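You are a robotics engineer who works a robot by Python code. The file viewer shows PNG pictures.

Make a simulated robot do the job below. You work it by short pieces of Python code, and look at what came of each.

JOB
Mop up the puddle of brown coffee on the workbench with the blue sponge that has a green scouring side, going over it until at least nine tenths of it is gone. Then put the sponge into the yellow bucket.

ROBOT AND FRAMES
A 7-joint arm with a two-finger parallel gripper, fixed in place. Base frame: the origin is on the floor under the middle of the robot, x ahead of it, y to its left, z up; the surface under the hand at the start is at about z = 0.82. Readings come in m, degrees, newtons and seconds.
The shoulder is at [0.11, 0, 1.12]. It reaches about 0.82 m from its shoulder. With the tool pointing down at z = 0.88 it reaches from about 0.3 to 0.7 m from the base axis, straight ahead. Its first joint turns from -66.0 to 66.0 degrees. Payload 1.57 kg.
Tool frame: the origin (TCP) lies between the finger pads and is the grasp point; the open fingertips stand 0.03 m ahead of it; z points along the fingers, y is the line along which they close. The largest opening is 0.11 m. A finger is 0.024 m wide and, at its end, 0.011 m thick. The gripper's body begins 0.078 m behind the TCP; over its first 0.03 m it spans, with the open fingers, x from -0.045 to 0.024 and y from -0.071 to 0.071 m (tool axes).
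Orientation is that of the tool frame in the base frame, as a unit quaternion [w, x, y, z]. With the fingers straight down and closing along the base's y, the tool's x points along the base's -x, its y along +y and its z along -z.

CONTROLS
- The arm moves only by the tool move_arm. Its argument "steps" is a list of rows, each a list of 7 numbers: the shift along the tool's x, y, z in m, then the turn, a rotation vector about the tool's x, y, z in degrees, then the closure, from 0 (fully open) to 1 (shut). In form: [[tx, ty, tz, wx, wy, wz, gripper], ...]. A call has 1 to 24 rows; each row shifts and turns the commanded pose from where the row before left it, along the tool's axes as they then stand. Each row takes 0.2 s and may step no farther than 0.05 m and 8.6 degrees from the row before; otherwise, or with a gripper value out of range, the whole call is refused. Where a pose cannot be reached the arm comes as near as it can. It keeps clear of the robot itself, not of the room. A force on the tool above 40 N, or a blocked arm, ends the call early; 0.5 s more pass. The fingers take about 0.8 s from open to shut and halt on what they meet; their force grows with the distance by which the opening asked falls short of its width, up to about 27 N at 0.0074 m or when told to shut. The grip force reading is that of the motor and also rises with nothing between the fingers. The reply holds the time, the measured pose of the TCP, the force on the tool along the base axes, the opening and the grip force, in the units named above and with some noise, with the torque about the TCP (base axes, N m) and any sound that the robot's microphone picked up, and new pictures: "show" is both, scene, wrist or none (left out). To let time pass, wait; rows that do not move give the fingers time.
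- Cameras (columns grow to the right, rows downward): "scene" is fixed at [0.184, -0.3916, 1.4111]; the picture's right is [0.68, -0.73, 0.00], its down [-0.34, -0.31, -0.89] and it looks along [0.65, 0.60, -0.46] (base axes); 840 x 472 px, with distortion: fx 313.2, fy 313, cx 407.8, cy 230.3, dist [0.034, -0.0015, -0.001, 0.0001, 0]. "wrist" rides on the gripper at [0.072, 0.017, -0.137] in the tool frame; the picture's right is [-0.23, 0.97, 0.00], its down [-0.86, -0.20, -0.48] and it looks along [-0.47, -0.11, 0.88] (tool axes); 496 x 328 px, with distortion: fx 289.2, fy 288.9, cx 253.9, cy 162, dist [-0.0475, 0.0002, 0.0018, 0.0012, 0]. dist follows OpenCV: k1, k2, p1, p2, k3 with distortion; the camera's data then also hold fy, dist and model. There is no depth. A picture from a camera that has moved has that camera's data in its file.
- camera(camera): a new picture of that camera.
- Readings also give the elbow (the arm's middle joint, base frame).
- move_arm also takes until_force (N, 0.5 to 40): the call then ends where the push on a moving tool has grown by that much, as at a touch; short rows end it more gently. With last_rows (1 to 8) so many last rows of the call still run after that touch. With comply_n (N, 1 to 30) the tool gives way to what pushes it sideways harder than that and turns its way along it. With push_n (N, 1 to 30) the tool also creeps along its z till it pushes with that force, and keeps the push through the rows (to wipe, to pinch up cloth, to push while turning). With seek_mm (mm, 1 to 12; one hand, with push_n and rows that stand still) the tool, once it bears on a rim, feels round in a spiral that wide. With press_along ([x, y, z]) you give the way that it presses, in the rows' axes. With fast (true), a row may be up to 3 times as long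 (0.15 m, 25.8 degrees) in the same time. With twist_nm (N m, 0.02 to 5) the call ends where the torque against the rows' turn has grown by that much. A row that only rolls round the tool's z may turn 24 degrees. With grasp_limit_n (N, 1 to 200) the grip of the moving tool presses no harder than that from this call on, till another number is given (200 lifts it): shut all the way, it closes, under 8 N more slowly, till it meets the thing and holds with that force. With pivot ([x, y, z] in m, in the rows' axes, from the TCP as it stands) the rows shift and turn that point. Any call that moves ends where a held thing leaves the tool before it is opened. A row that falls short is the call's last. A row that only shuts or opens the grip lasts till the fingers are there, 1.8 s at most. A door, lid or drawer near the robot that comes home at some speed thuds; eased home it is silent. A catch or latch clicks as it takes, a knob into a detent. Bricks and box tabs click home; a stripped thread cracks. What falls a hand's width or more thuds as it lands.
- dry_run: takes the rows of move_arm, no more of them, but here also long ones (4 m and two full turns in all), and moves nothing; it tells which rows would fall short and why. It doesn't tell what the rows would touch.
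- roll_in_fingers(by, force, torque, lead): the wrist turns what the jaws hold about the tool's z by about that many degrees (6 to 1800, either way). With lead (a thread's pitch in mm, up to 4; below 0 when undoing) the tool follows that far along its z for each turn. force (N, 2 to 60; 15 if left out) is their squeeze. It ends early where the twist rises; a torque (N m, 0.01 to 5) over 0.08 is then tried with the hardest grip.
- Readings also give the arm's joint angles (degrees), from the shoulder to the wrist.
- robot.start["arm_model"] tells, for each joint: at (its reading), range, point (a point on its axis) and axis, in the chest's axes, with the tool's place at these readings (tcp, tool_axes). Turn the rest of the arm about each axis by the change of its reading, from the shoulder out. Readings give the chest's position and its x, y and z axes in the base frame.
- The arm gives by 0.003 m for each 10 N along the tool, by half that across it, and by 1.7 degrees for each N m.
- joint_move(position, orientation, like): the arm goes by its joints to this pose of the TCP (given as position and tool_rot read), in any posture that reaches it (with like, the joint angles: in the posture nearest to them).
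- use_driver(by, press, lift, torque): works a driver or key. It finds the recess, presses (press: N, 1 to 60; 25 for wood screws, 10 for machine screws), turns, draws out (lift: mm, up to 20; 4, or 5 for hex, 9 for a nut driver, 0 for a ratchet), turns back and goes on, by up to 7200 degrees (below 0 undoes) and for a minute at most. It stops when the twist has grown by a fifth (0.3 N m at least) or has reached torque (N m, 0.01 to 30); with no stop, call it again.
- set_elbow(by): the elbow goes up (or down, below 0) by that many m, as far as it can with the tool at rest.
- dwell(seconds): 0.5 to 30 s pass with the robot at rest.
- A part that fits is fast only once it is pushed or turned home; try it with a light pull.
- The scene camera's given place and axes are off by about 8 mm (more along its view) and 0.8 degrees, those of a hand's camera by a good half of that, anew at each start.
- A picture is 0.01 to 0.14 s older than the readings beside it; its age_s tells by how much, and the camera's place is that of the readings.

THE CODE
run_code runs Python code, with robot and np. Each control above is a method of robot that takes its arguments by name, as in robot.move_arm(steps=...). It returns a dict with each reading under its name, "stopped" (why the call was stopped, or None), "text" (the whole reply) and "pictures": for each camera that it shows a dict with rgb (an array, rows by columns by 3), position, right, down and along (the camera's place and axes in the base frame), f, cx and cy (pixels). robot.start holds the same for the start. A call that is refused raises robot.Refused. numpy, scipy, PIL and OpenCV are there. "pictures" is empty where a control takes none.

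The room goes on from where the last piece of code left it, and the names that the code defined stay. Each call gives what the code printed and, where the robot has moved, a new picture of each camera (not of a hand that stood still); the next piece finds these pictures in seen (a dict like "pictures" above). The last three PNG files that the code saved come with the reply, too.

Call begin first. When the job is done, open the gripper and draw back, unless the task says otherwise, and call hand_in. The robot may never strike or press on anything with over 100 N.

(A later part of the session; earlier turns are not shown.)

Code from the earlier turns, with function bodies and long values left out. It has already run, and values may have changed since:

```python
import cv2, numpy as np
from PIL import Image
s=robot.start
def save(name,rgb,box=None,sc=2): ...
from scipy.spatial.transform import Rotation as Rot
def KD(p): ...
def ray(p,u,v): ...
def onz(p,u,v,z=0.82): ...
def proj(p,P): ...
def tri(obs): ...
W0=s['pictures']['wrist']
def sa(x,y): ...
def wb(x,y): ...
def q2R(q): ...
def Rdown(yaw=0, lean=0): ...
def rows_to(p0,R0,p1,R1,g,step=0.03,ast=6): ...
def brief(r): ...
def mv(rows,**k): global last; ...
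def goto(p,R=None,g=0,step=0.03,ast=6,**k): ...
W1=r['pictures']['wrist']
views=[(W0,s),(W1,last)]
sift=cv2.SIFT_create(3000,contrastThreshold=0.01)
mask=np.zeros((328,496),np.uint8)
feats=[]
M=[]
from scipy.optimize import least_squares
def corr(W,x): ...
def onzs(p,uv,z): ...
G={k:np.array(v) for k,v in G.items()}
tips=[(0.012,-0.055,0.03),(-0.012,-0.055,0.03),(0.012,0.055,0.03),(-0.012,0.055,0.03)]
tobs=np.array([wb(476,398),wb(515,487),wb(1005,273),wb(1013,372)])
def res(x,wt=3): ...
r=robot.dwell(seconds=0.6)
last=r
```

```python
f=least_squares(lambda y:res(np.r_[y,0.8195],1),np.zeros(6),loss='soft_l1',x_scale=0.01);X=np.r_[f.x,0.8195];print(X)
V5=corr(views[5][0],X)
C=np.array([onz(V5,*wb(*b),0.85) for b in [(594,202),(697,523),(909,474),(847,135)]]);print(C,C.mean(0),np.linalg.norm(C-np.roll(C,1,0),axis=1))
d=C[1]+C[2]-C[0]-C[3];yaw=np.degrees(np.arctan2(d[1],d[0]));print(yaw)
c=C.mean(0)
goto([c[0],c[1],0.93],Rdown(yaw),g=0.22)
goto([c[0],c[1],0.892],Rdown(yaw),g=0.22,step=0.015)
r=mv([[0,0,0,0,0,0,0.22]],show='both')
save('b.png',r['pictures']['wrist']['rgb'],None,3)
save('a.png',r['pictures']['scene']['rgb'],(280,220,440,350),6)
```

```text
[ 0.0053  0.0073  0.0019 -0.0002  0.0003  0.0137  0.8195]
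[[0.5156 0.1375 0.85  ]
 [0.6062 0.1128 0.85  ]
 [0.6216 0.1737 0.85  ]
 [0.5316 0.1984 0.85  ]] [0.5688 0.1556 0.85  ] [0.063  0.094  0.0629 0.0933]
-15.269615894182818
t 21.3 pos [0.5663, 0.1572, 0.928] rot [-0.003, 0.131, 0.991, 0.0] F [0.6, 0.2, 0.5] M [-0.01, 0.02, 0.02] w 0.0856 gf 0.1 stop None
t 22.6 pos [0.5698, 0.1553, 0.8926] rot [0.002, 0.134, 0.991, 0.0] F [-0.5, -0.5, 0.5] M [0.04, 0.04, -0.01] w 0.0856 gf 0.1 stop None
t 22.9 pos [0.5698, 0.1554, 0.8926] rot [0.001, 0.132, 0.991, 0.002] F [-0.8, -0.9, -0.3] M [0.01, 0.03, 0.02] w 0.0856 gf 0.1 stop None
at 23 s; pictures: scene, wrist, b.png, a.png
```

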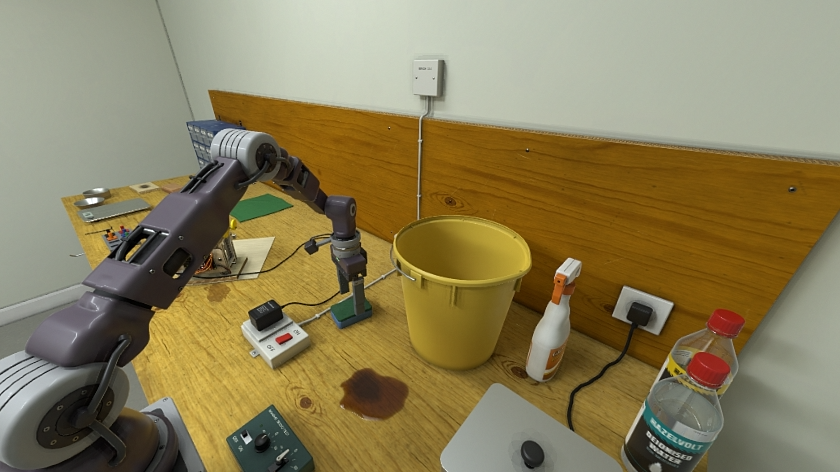

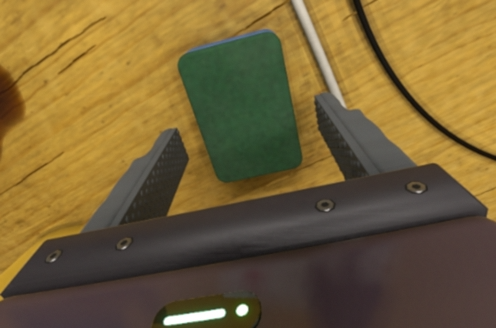

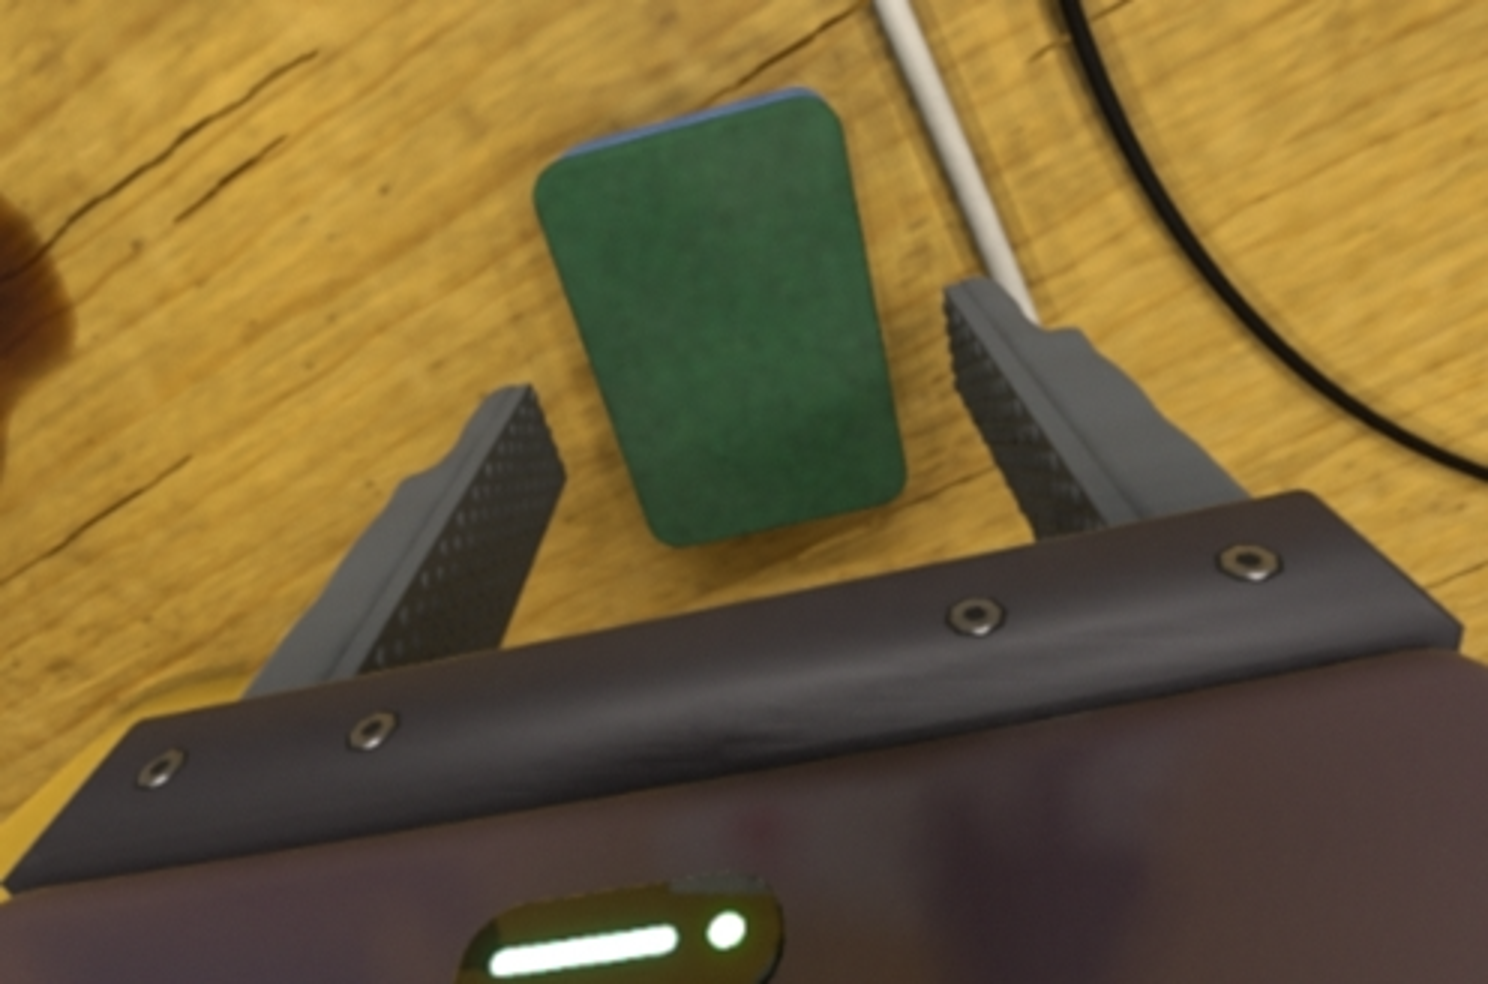

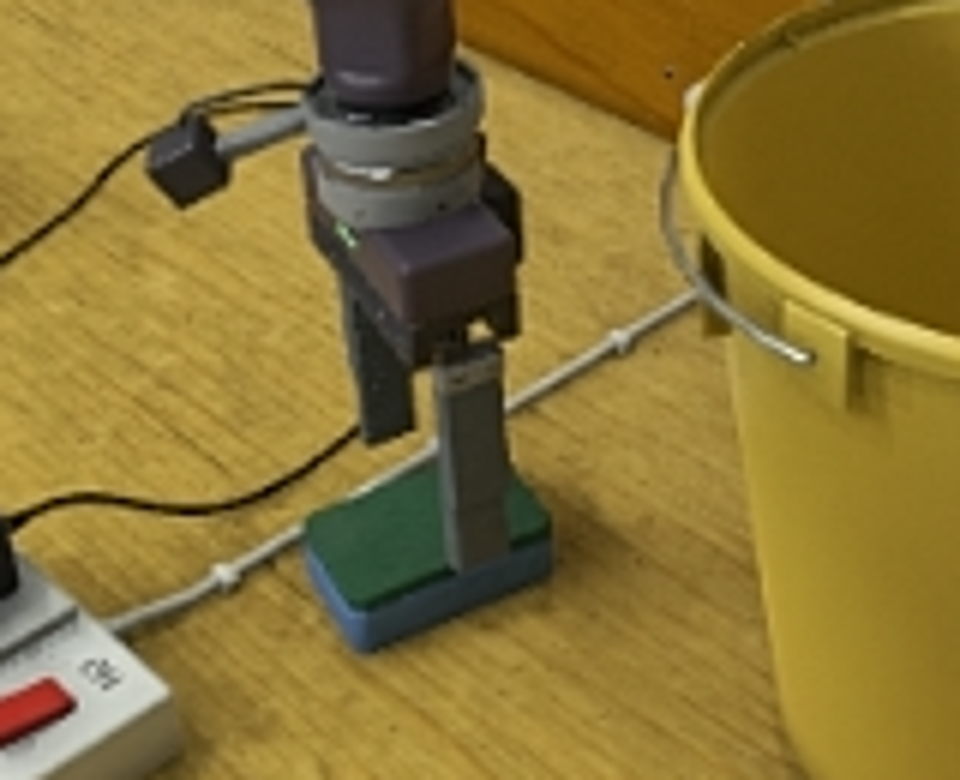

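```python
goto([c[0]-0.001,c[1],0.8605],Rdown(yaw),g=0.22,step=0.005,until_force=4)
r=mv([[0,0,0,0,0,0,1]]*4,grasp_limit_n=14,show='both')
print(r['text'])
save('b.png',r['pictures']['wrist']['rgb'],None,3)
save('a.png',r['pictures']['scene']['rgb'],(280,220,440,350),6)
```

```text
t 24.8 pos [0.5667, 0.1549, 0.8593] rot [0.001, 0.132, 0.991, 0.002] F [0.1, 0.4, -0.4] M [0.02, -0.01, 0.01] w 0.0856 gf 0.0 stop None
t 28.4 pos [0.5669, 0.1551, 0.8596] rot [0.002, 0.133, 0.991, 0.0] F [0.0, -0.3, 3.2] M [-0.02, 0.02, -0.04] w 0.0383 gf 10.1 stop None
time_s: 28.4
position: [0.5669, 0.1551, 0.8596]
tool_rot: [0.002, 0.133, 0.991, 0.0]
wrist_force: [0.0, -0.3, 3.2]
mean force: [-0.18, 0.05, 1.21]
moment: [-0.02, 0.02, -0.04]
grip_width: 0.0383
grip_force: 10.1
joint angles: [-23.4, 59.5, 1.9, 80.9, -2.7, 39.5, 41.8]
elbow: [0.3873, 0.1215, 1.2684]
joints allow a turn about the tool's z of: [160.0, -260.0]
chest position: [0.1098, 0.001, 1.1196]
chest axes: [[1.0, 0.0, 0.0], [0.0, 1.0, 0.0], [0.0, 0.0, 1.0]]
at 28 s; pictures: scene, wrist, b.png, a.png
```

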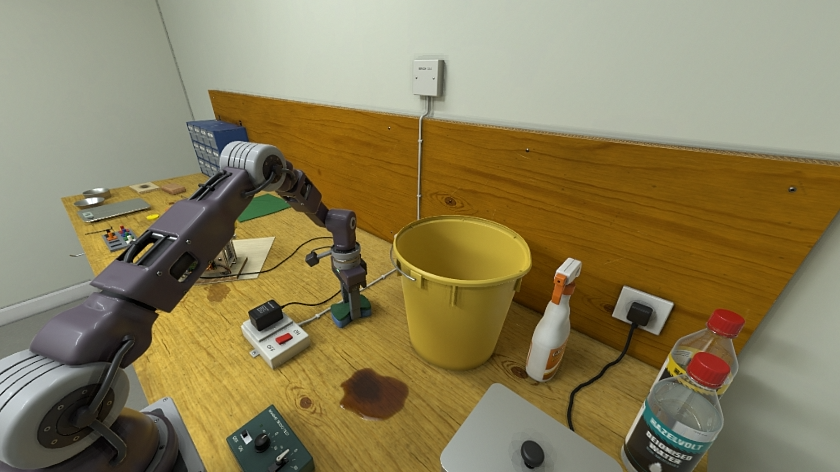

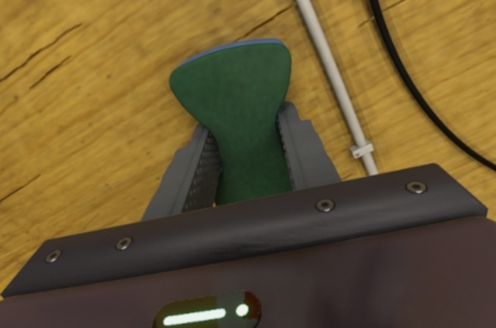

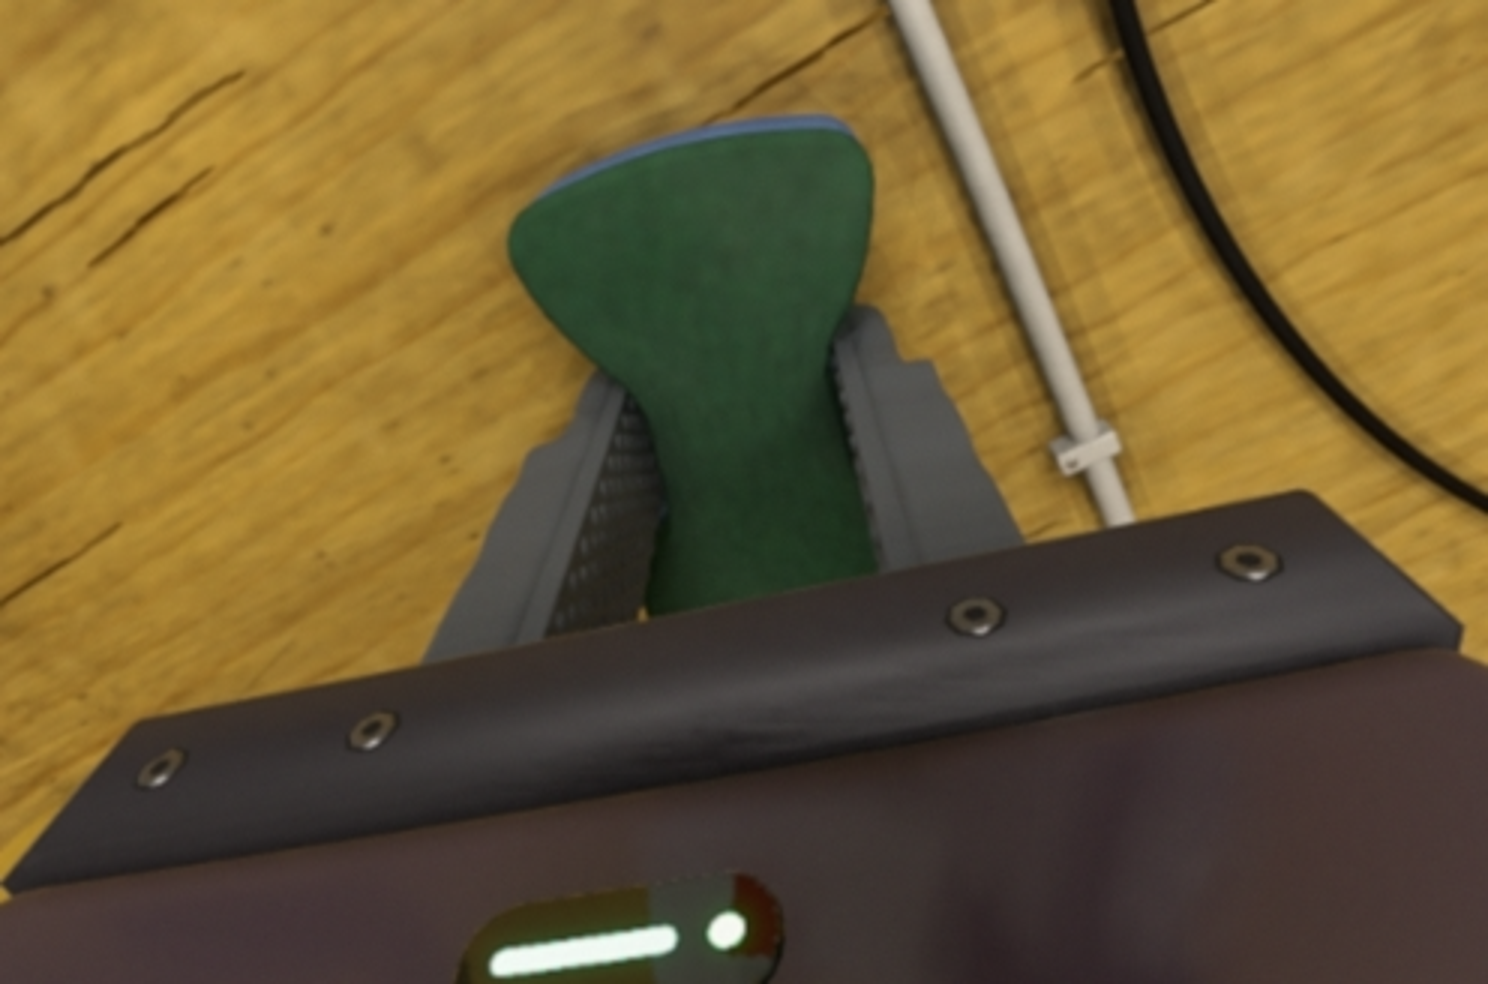

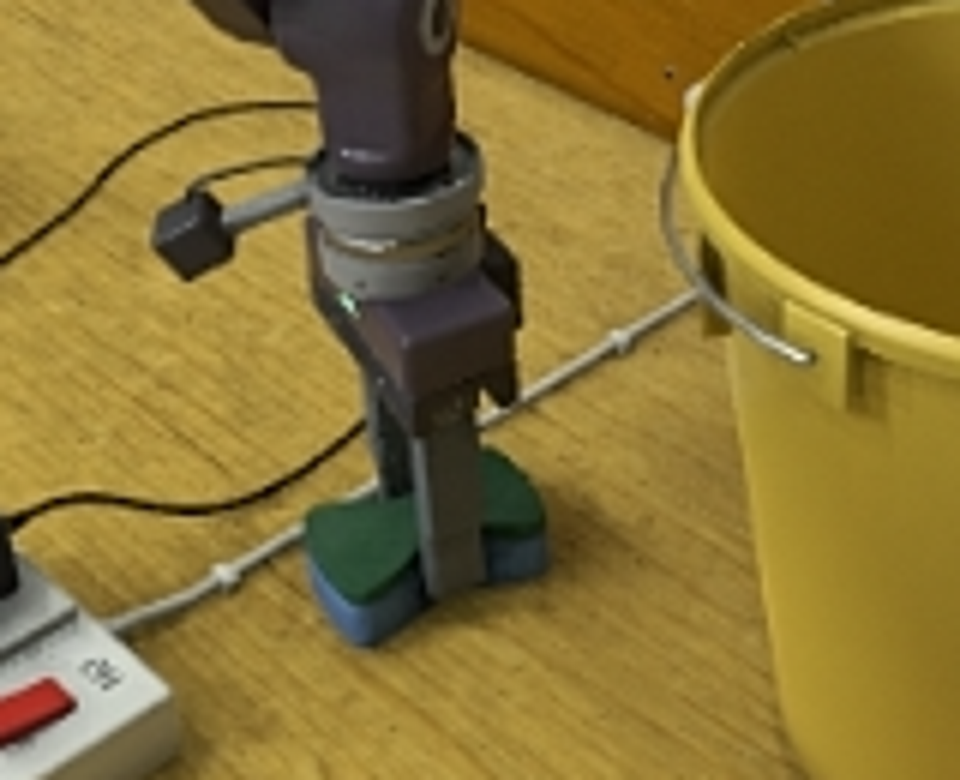

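```python
GG=0.59
r=mv([[0,0,0,0,0,0,GG]]*4)
r=goto([0.567,0.155,0.90],Rdown(yaw),g=GG,step=0.01,show='both')
print(r['text'])
save('b.png',r['pictures']['wrist']['rgb'],None,3)
save('a.png',r['pictures']['scene']['rgb'],(280,220,440,350),6)
```

```text
t 29.8 pos [0.5669, 0.1551, 0.8595] rot [0.002, 0.133, 0.991, 0.0] F [-0.4, 0.2, 1.3] M [-0.03, 0.02, 0.0] w 0.047 gf 6.8 stop None
t 31.2 pos [0.5683, 0.154, 0.9008] rot [-0.001, 0.134, 0.991, -0.003] F [1.1, -0.1, 0.4] M [0.04, 0.0, -0.03] w 0.047 gf 6.4 stop None
time_s: 31.2
position: [0.5683, 0.154, 0.9008]
tool_rot: [-0.001, 0.134, 0.991, -0.003]
wrist_force: [1.1, -0.1, 0.4]
moment: [0.04, 0.0, -0.03]
grip_width: 0.047
grip_force: 6.4
joint angles: [-23.1, 54.8, 2.1, 80.4, -2.7, 45.1, 41.6]
elbow: [0.3759, 0.1114, 1.2921]
joints allow a turn about the tool's z of: [160.0, -260.0]
chest position: [0.1098, 0.001, 1.1196]
chest axes: [[1.0, 0.0, 0.0], [0.0, 1.0, 0.0], [0.0, 0.0, 1.0]]
at 31 s; pictures: scene, wrist, b.png, a.png
```

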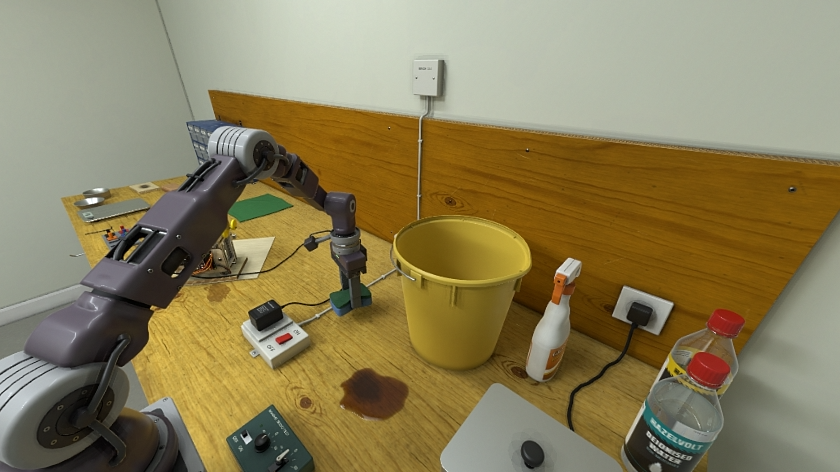

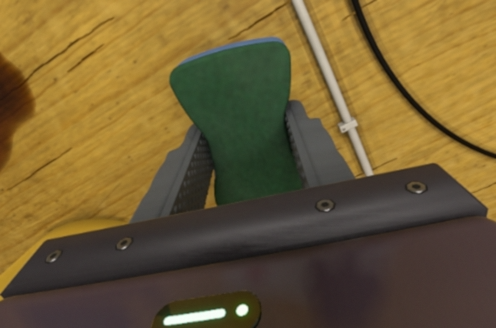

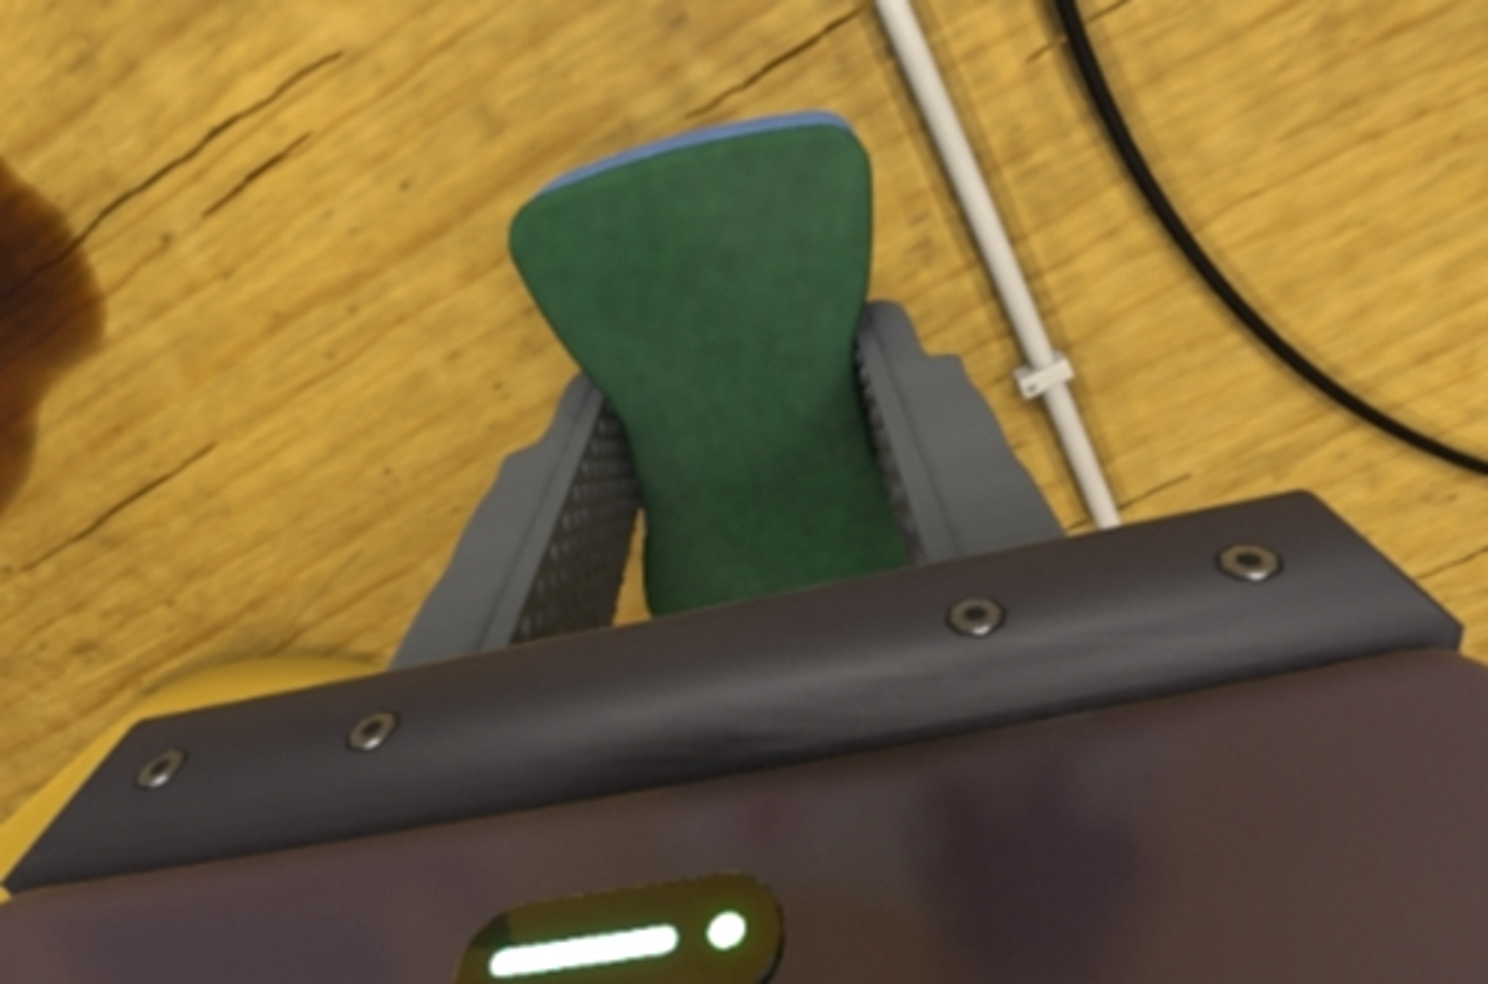

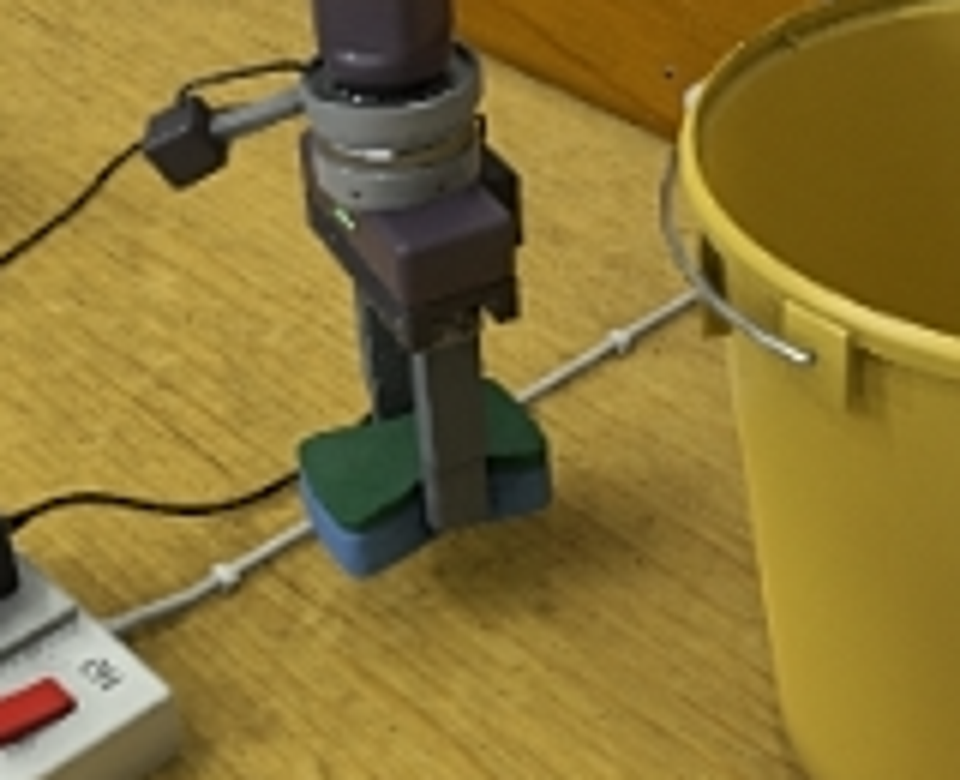

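```python
goto([0.53,0.13,0.96],Rdown(-10),g=GG)
goto([0.45,0.05,0.97],Rdown(0),g=GG)
r=mv([[0,0,0,0,0,0,GG]],show='both')
W2=corr(r['pictures']['wrist'],X);S2=r['pictures']['scene'];r2=r
ZT=0.8195
def ortho(p,x0=0.28,x1=0.62,y0=-0.24,y1=0.14,res=0.0004,grid=True):
    xs=np.arange(x1,x0,-res);ys=np.arange(y1,y0,-res)
    XX,YY=np.meshgrid(xs,ys,indexing='ij')
    uv=proj(p,np.c_[XX.ravel(),YY.ravel(),np.full(XX.size,ZT)]).reshape(*XX.shape,2).astype(np.float32)
    im=cv2.remap(p['rgb'],uv[...,0],uv[...,1],cv2.INTER_CUBIC)
    if grid:
        for x in np.arange(np.ceil(x0/.05)*.05,x1,.05):
            i=int((x1-x)/res);cv2.putText(im,'%.2f'%x,(2,i),0,.5,(255,255,255),1)
            for y in np.arange(np.ceil(y0/.05)*.05,y1,.05):
                j=int((y1-y)/res);cv2.drawMarker(im,(j,i),(0,0,255),0,9,1);cv2.putText(im,'%.2f'%y,(j-15,14),0,.5,(255,255,255),1)
    return im
Image.fromarray(np.hstack([ortho(W2),ortho(S2)])).save('a.png')
Image.fromarray(ortho(corr(W0,X),0.15,0.75,-0.4,0.3,0.0007)).save('b.png')
```

```text
t 32.3 pos [0.531, 0.1291, 0.9615] rot [-0.001, 0.088, 0.996, 0.002] F [-0.4, -0.7, -0.1] M [0.02, 0.0, -0.02] w 0.0469 gf 7.2 stop None
t 33.5 pos [0.4488, 0.0467, 0.9696] rot [0.006, 0.0, 1.0, -0.001] F [0.4, 0.3, 1.3] M [-0.01, -0.02, -0.02] w 0.047 gf 6.5 stop None
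t 33.8 pos [0.449, 0.0469, 0.9695] rot [0.002, 0.0, 1.0, -0.002] F [0.6, -0.2, 0.0] M [0.04, 0.02, -0.03] w 0.0469 gf 6.3 stop None
at 34 s; pictures: scene, wrist, a.png, b.png
```

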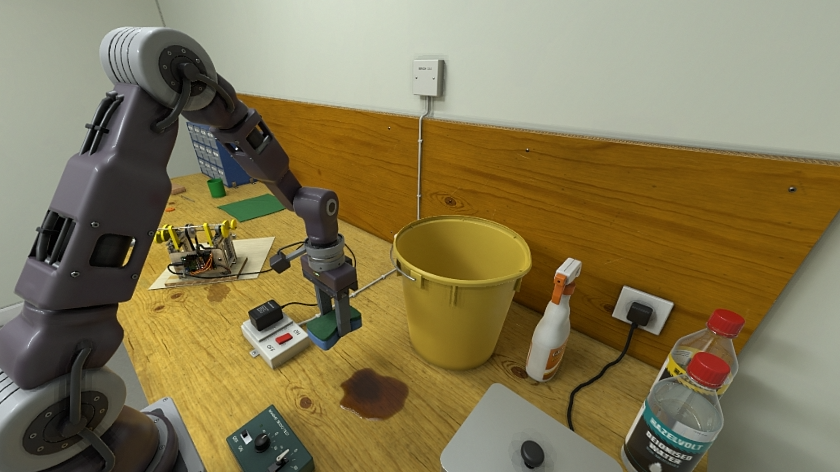

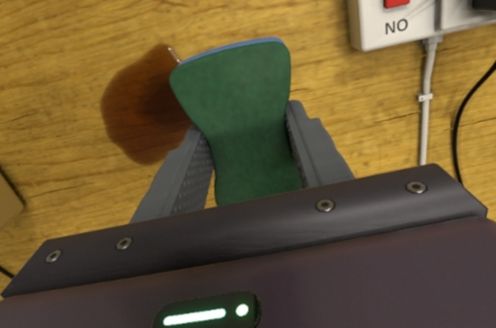

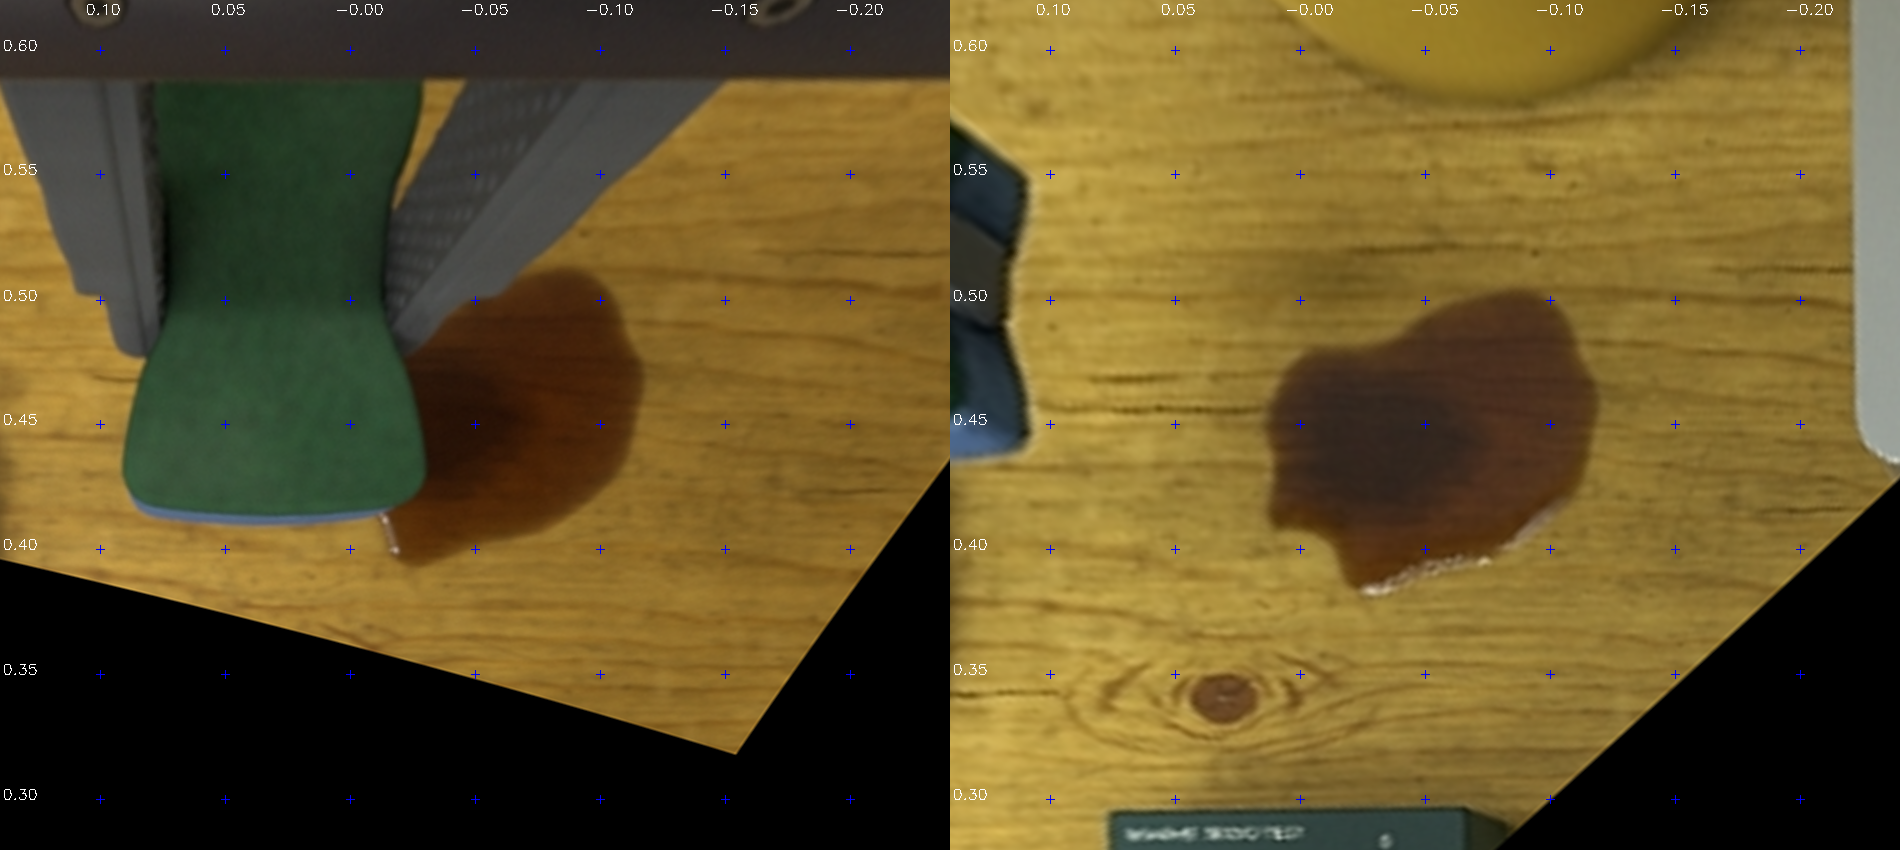

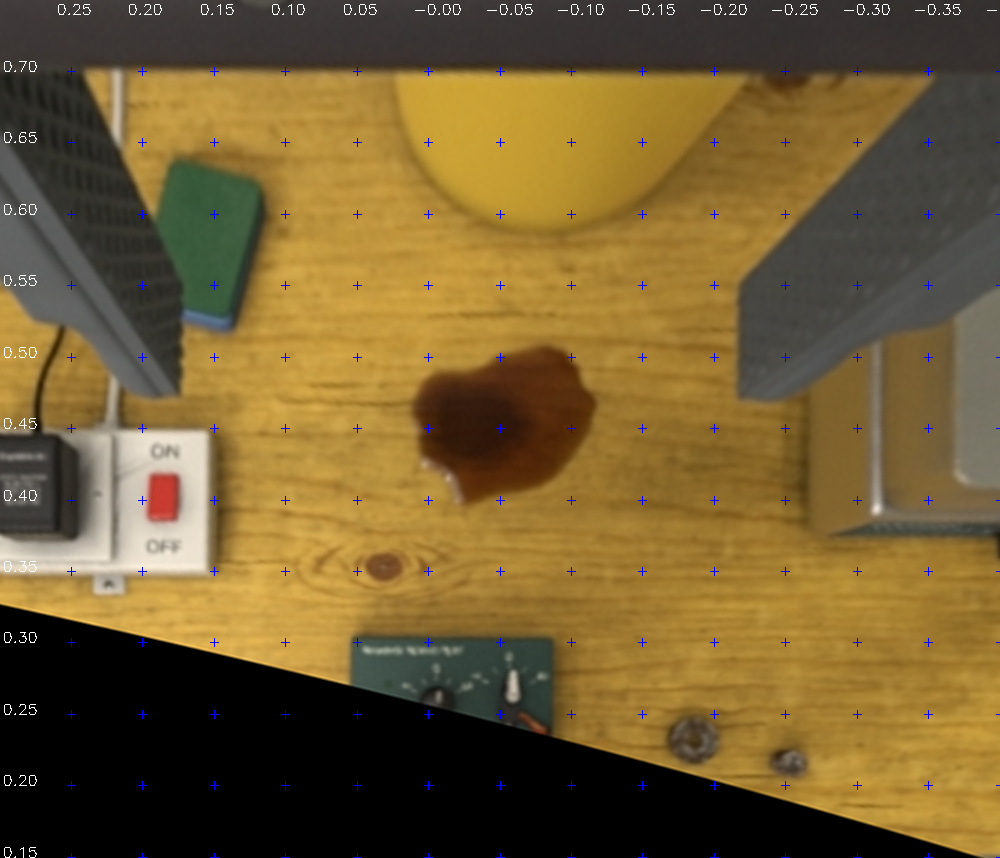

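```python
print(robot.dry_run(steps=rows_to(last['position'],q2R(last['tool_rot']),[0.43,-0.14,0.857],Rdown(0),GG,0.05))['text'])
goto([0.452,0.025,0.875],Rdown(0),g=GG,step=0.02)
r=robot.dwell(seconds=0.8);print(r['text']);last=r
for z in (0.862,0.859,0.857):
    goto([0.452,0.025,z],Rdown(0),g=GG,step=0.003)
    r=robot.dwell(seconds=0.6);last=r;print(r['position'],r.get('mean force'),r['wrist_force'])
r=mv([[0,0,0,0,0,0,GG]],show='both')
save('a.png',r['pictures']['scene']['rgb'],(280,290,460,450),6)
```

```text
every row is in reach
t 35.2 pos [0.4505, 0.0315, 0.8722] rot [-0.002, 0.0, 1.0, 0.0] F [-0.4, -0.5, 0.6] M [0.02, -0.02, 0.0] w 0.047 gf 6.2 stop None
time_s: 36.0
position: [0.4514, 0.0308, 0.8715]
tool_rot: [-0.001, 0.0, 1.0, 0.0]
wrist_force: [-0.2, -0.4, 0.2]
mean force: [-0.29, -0.19, -0.08]
moment: [0.0, -0.01, 0.0]
grip_width: 0.047
grip_force: 6.5
joint angles: [-12.1, 44.6, 1.3, 122.4, -3.7, 13.1, 16.5]
elbow: [0.3606, 0.0564, 1.3393]
chest position: [0.1098, 0.001, 1.1196]
chest axes: [[1.0, 0.0, 0.0], [0.0, 1.0, 0.0], [0.0, 0.0, 1.0]]
t 37.2 pos [0.453, 0.0248, 0.8628] rot [-0.001, 0.0, 1.0, 0.0] F [0.4, -0.1, 0.0] M [-0.04, -0.02, 0.04] w 0.0469 gf 6.5 stop None
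[0.453, 0.0249, 0.863] [0.39, 0.12, -0.19] [0.1, 0.0, 0.1]
t 38.5 pos [0.4527, 0.0247, 0.8589] rot [-0.001, 0.0, 1.0, 0.0] F [1.1, 0.4, 2.0] M [0.03, 0.0, 0.0] w 0.0468 gf 6.8 stop None
[0.4527, 0.0247, 0.8589] [-0.23, 0.07, 1.31] [-0.9, -0.3, 0.0]
t 39.6 pos [0.4515, 0.0262, 0.8584] rot [0.004, 0.001, 1.0, 0.002] F [0.0, 0.1, 2.5] M [-0.02, 0.01, 0.0] w 0.0468 gf 6.7 stop None
[0.4515, 0.0262, 0.8583] [0.12, -0.38, 2.94] [0.6, -1.3, 3.0]
t 40.5 pos [0.4515, 0.0262, 0.8583] rot [0.004, 0.001, 1.0, 0.002] F [0.2, 0.0, 2.6] M [-0.02, 0.01, 0.01] w 0.0468 gf 6.8 stop None
at 41 s; pictures: scene, wrist, a.png
```

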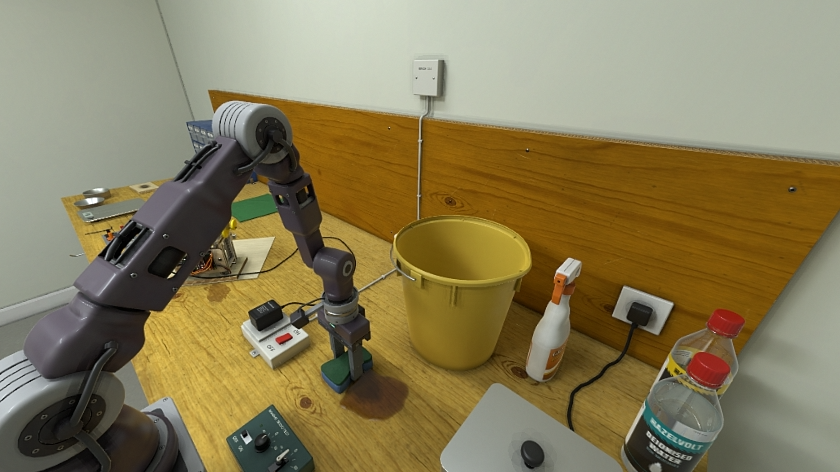

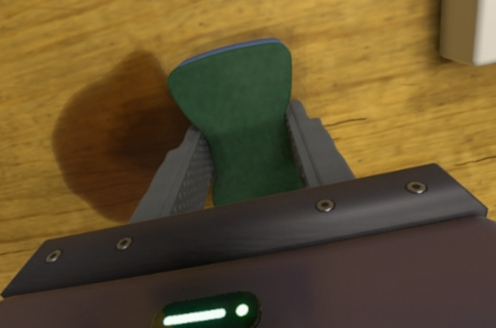

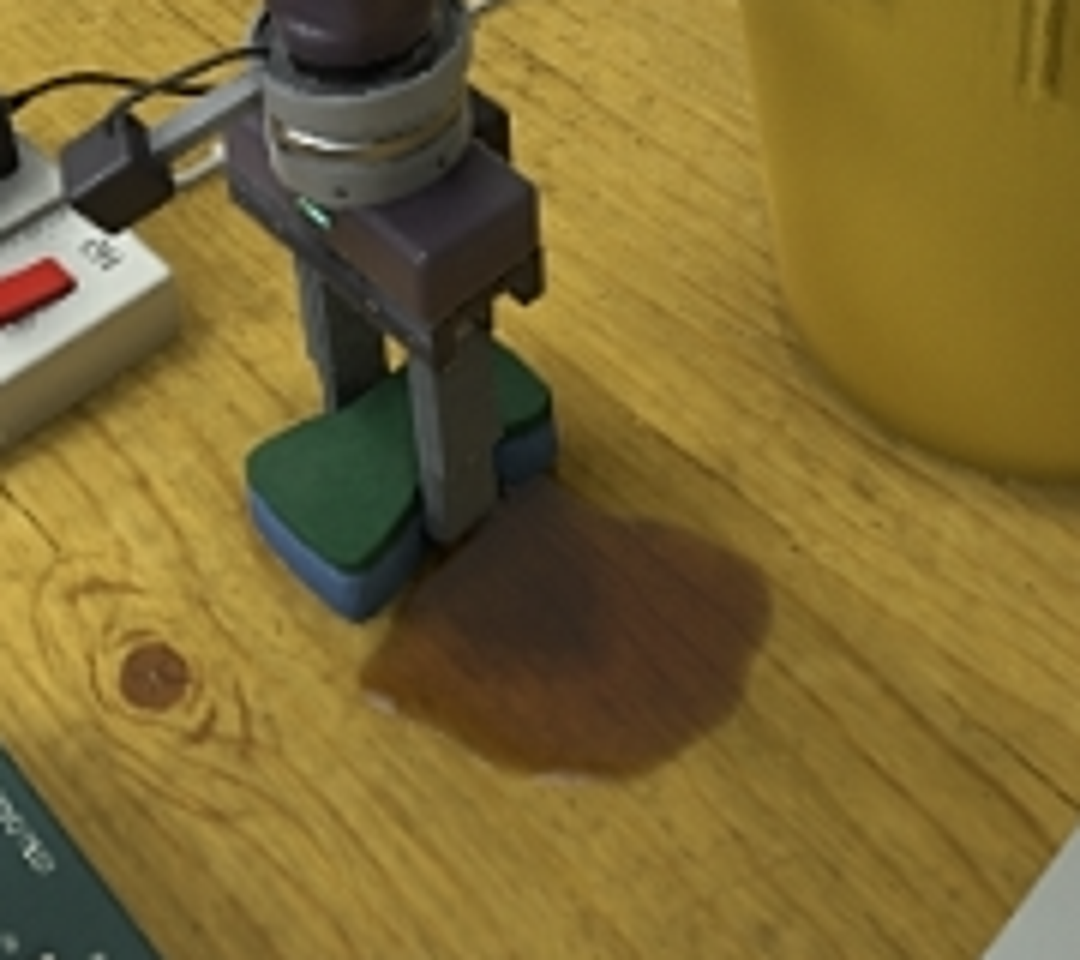

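```python
def wipe(pts,z=0.858,step=0.004,yaw=0):
    for x,y in pts:
        r=goto([x,y,z],Rdown(yaw),g=GG,step=step,ast=3)
        if r['stopped'] or abs(r['grip_width']-0.047)>0.004 or np.linalg.norm(r['wrist_force'])>12: print('CHECK');return False
    return True
def look():
    r=mv([[0,0,0,0,0,0,GG]],show='both')
    save('a.png',r['pictures']['scene']['rgb'],(280,290,460,450),6);return r
wipe([(0.452,-0.01),(0.452,-0.05)],step=0.003)
r=look()
```

```text
t 43.5 pos [0.4522, -0.0099, 0.8605] rot [-0.003, -0.004, 1.0, 0.001] F [1.0, 0.8, 2.7] M [0.06, 0.03, 0.01] w 0.0468 gf 6.9 stop None
t 46.5 pos [0.4518, -0.0498, 0.8583] rot [0.0, 0.0, 1.0, 0.0] F [-0.5, 3.8, 5.7] M [0.16, 0.0, -0.03] w 0.0468 gf 7.6 stop None
t 46.8 pos [0.4518, -0.0498, 0.8583] rot [0.0, 0.0, 1.0, 0.0] F [0.2, 3.0, 5.4] M [0.18, 0.0, -0.03] w 0.0468 gf 7.5 stop None
at 47 s; pictures: scene, wrist, a.png
```

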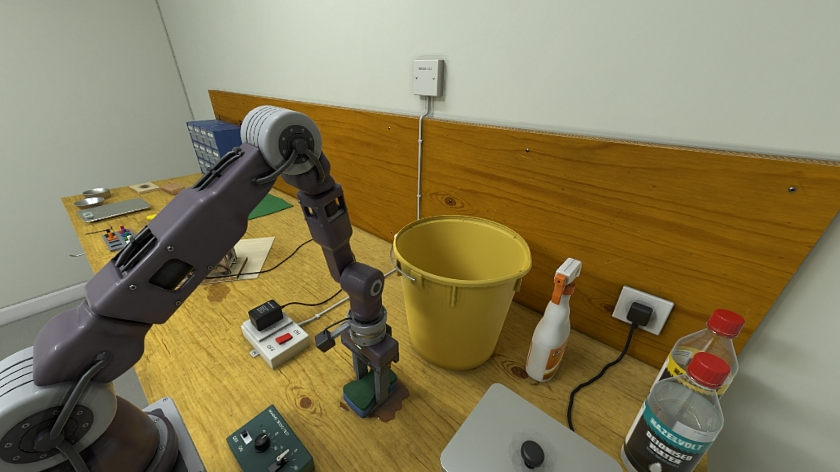

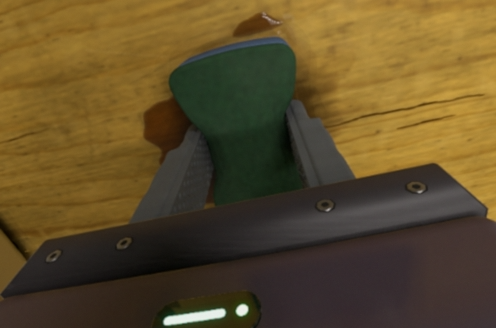

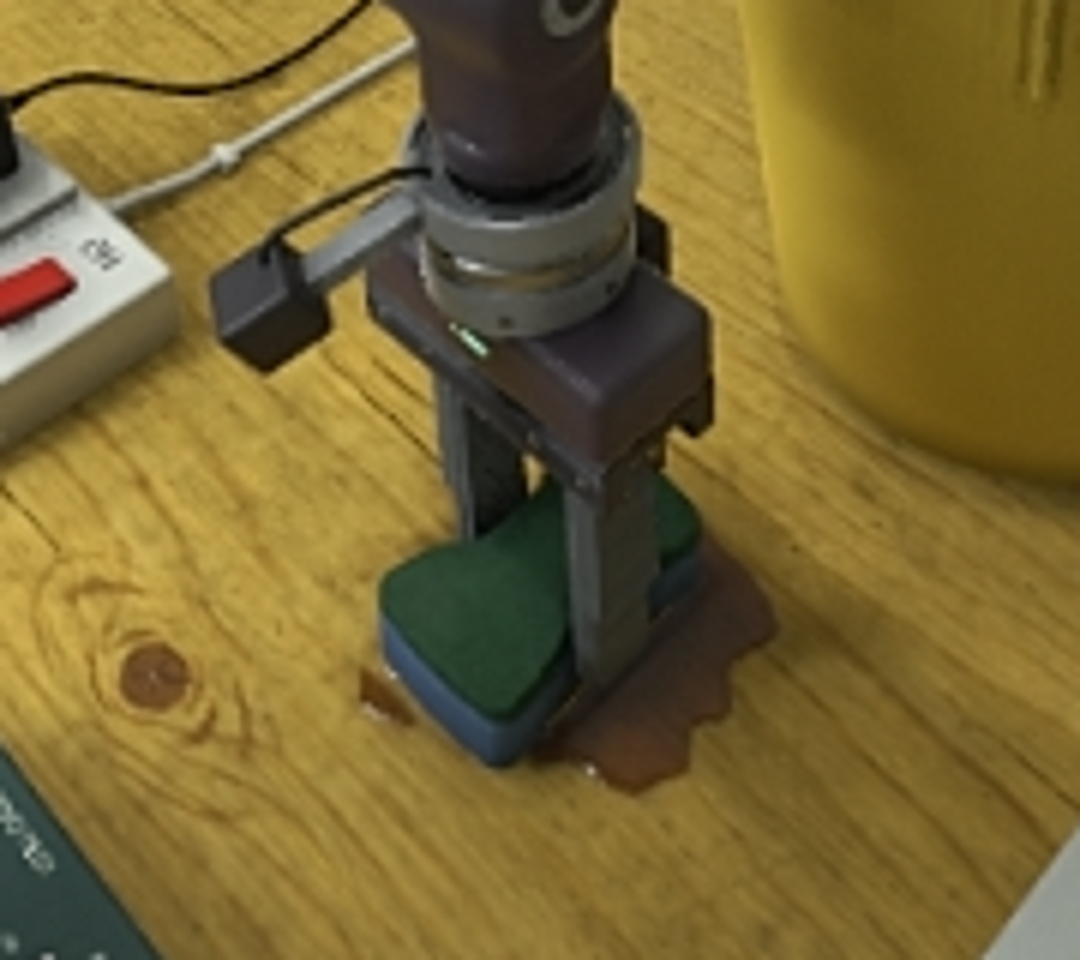

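```python
ok=wipe([(0.452,-0.09),(0.452,-0.125)],z=0.8588,step=0.003)
if ok: ok=wipe([(0.476,-0.125),(0.476,-0.07),(0.474,-0.02),(0.47,0.02)],z=0.8588,step=0.004)
r=look()
```

```text
t 50.1 pos [0.452, -0.091, 0.857] rot [0.0, 0.0, 1.0, 0.0] F [0.5, 2.7, 5.7] M [0.15, 0.02, -0.01] w 0.0468 gf 7.0 stop None
t 52.7 pos [0.4504, -0.1264, 0.8597] rot [0.0, 0.0, 1.0, 0.0] F [-0.1, 2.5, 2.2] M [0.06, -0.03, 0.01] w 0.0472 gf 6.5 stop None
t 54.4 pos [0.4768, -0.1241, 0.8588] rot [-0.002, 0.0, 1.0, -0.002] F [-2.5, 0.0, 2.0] M [0.0, 0.05, -0.01] w 0.0472 gf 6.5 stop None
t 57.6 pos [0.4756, -0.0701, 0.8567] rot [0.002, 0.0, 1.0, -0.003] F [-0.7, -2.2, 4.1] M [-0.03, 0.01, 0.0] w 0.0468 gf 6.6 stop None
t 60.5 pos [0.473, -0.019, 0.8608] rot [0.0, 0.001, 1.0, -0.001] F [0.9, -1.4, 1.2] M [-0.04, -0.01, -0.03] w 0.0468 gf 7.4 stop None
t 63.0 pos [0.4719, 0.0189, 0.8598] rot [-0.001, 0.0, 1.0, 0.005] F [-0.1, -0.7, 0.7] M [-0.05, 0.0, -0.01] w 0.0468 gf 6.6 stop None
t 63.3 pos [0.4719, 0.0188, 0.8595] rot [-0.001, 0.0, 1.0, 0.005] F [-0.1, -0.1, 2.9] M [-0.05, 0.0, -0.01] w 0.0467 gf 6.9 stop None
at 63 s; pictures: scene, wrist, a.png
```

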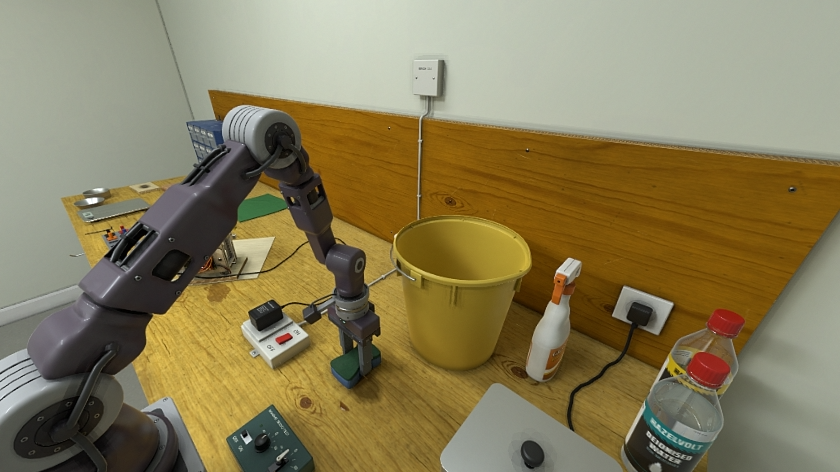

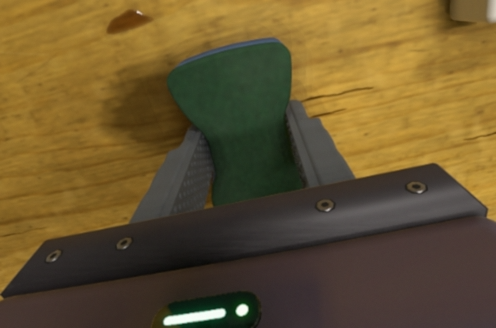

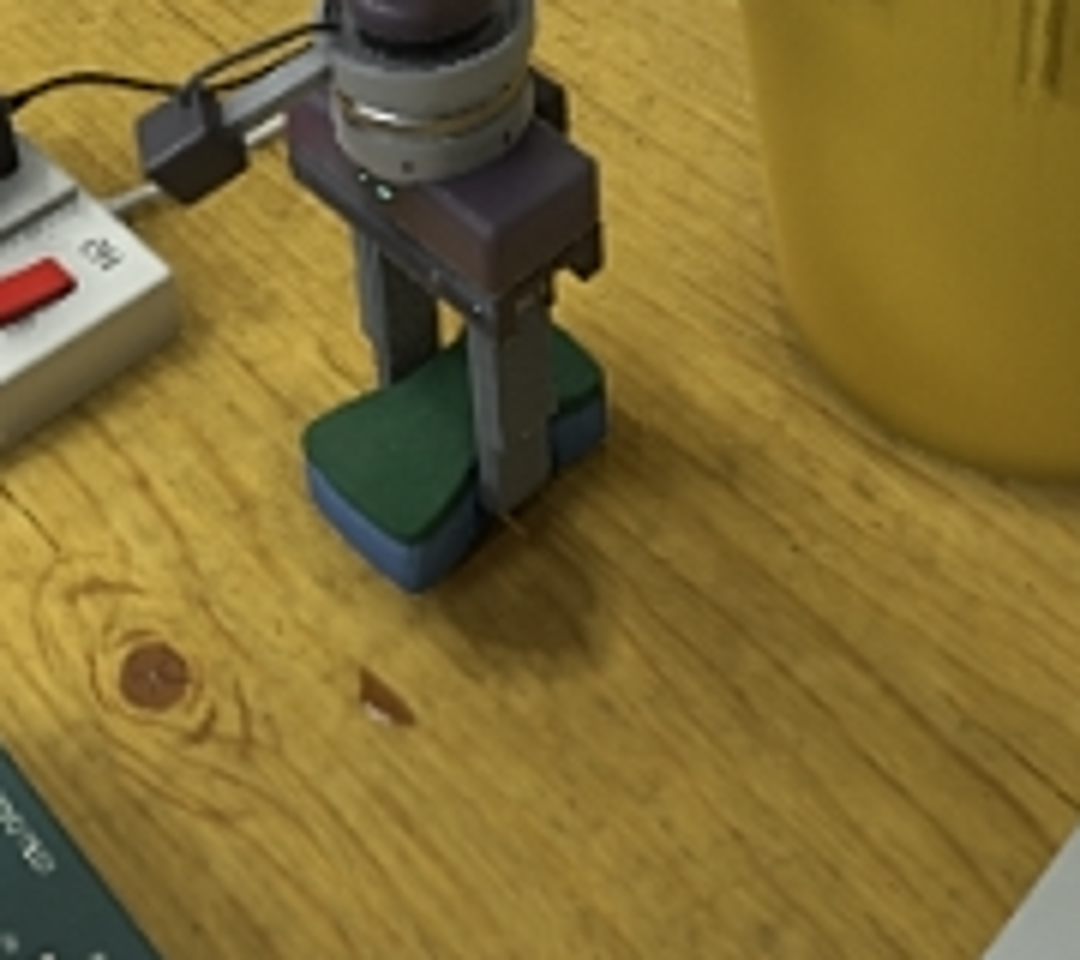

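```python
ok=wipe([(0.425,0.02),(0.422,-0.03),(0.425,-0.08),(0.43,-0.11)],z=0.858,step=0.004)
goto([0.43,-0.11,0.90],Rdown(0),g=GG,step=0.015)
goto([0.46,0.07,0.93],Rdown(0),g=GG,step=0.02)
r=look()
Wb=corr(r['pictures']['wrist'],X);Sb=r['pictures']['scene']
Image.fromarray(np.hstack([ortho(Wb),ortho(Sb)])).save('b.png')
```

```text
t 66.2 pos [0.425, 0.0219, 0.8585] rot [0.003, 0.001, 1.0, 0.0] F [1.7, 0.7, 2.4] M [0.04, -0.08, -0.02] w 0.0467 gf 6.9 stop None
t 69.1 pos [0.4223, -0.032, 0.8592] rot [-0.002, 0.0, 1.0, 0.001] F [-0.1, 1.1, 2.9] M [0.05, -0.01, 0.01] w 0.0467 gf 6.9 stop None
t 72.0 pos [0.425, -0.0794, 0.8581] rot [0.0, 0.0, 1.0, 0.001] F [-0.5, 2.7, 4.5] M [0.11, 0.04, -0.02] w 0.0467 gf 7.0 stop None
t 73.9 pos [0.4283, -0.1092, 0.8567] rot [0.0, 0.0, 1.0, 0.002] F [-0.3, 3.6, 6.0] M [0.19, 0.0, -0.01] w 0.0469 gf 7.4 stop None
t 74.9 pos [0.4297, -0.1115, 0.8986] rot [0.001, -0.001, 1.0, -0.003] F [0.5, 0.3, -0.4] M [-0.01, -0.03, 0.02] w 0.047 gf 6.6 stop None
t 77.4 pos [0.4615, 0.0699, 0.9308] rot [0.0, 0.0, 1.0, -0.004] F [0.1, 0.2, -0.2] M [0.01, 0.0, 0.02] w 0.0469 gf 6.5 stop None
t 77.7 pos [0.4616, 0.0702, 0.9306] rot [0.001, -0.001, 1.0, -0.003] F [0.3, -0.1, -0.1] M [-0.02, 0.0, -0.02] w 0.0469 gf 6.5 stop None
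at 78 s; pictures: scene, wrist, a.png, b.png
```

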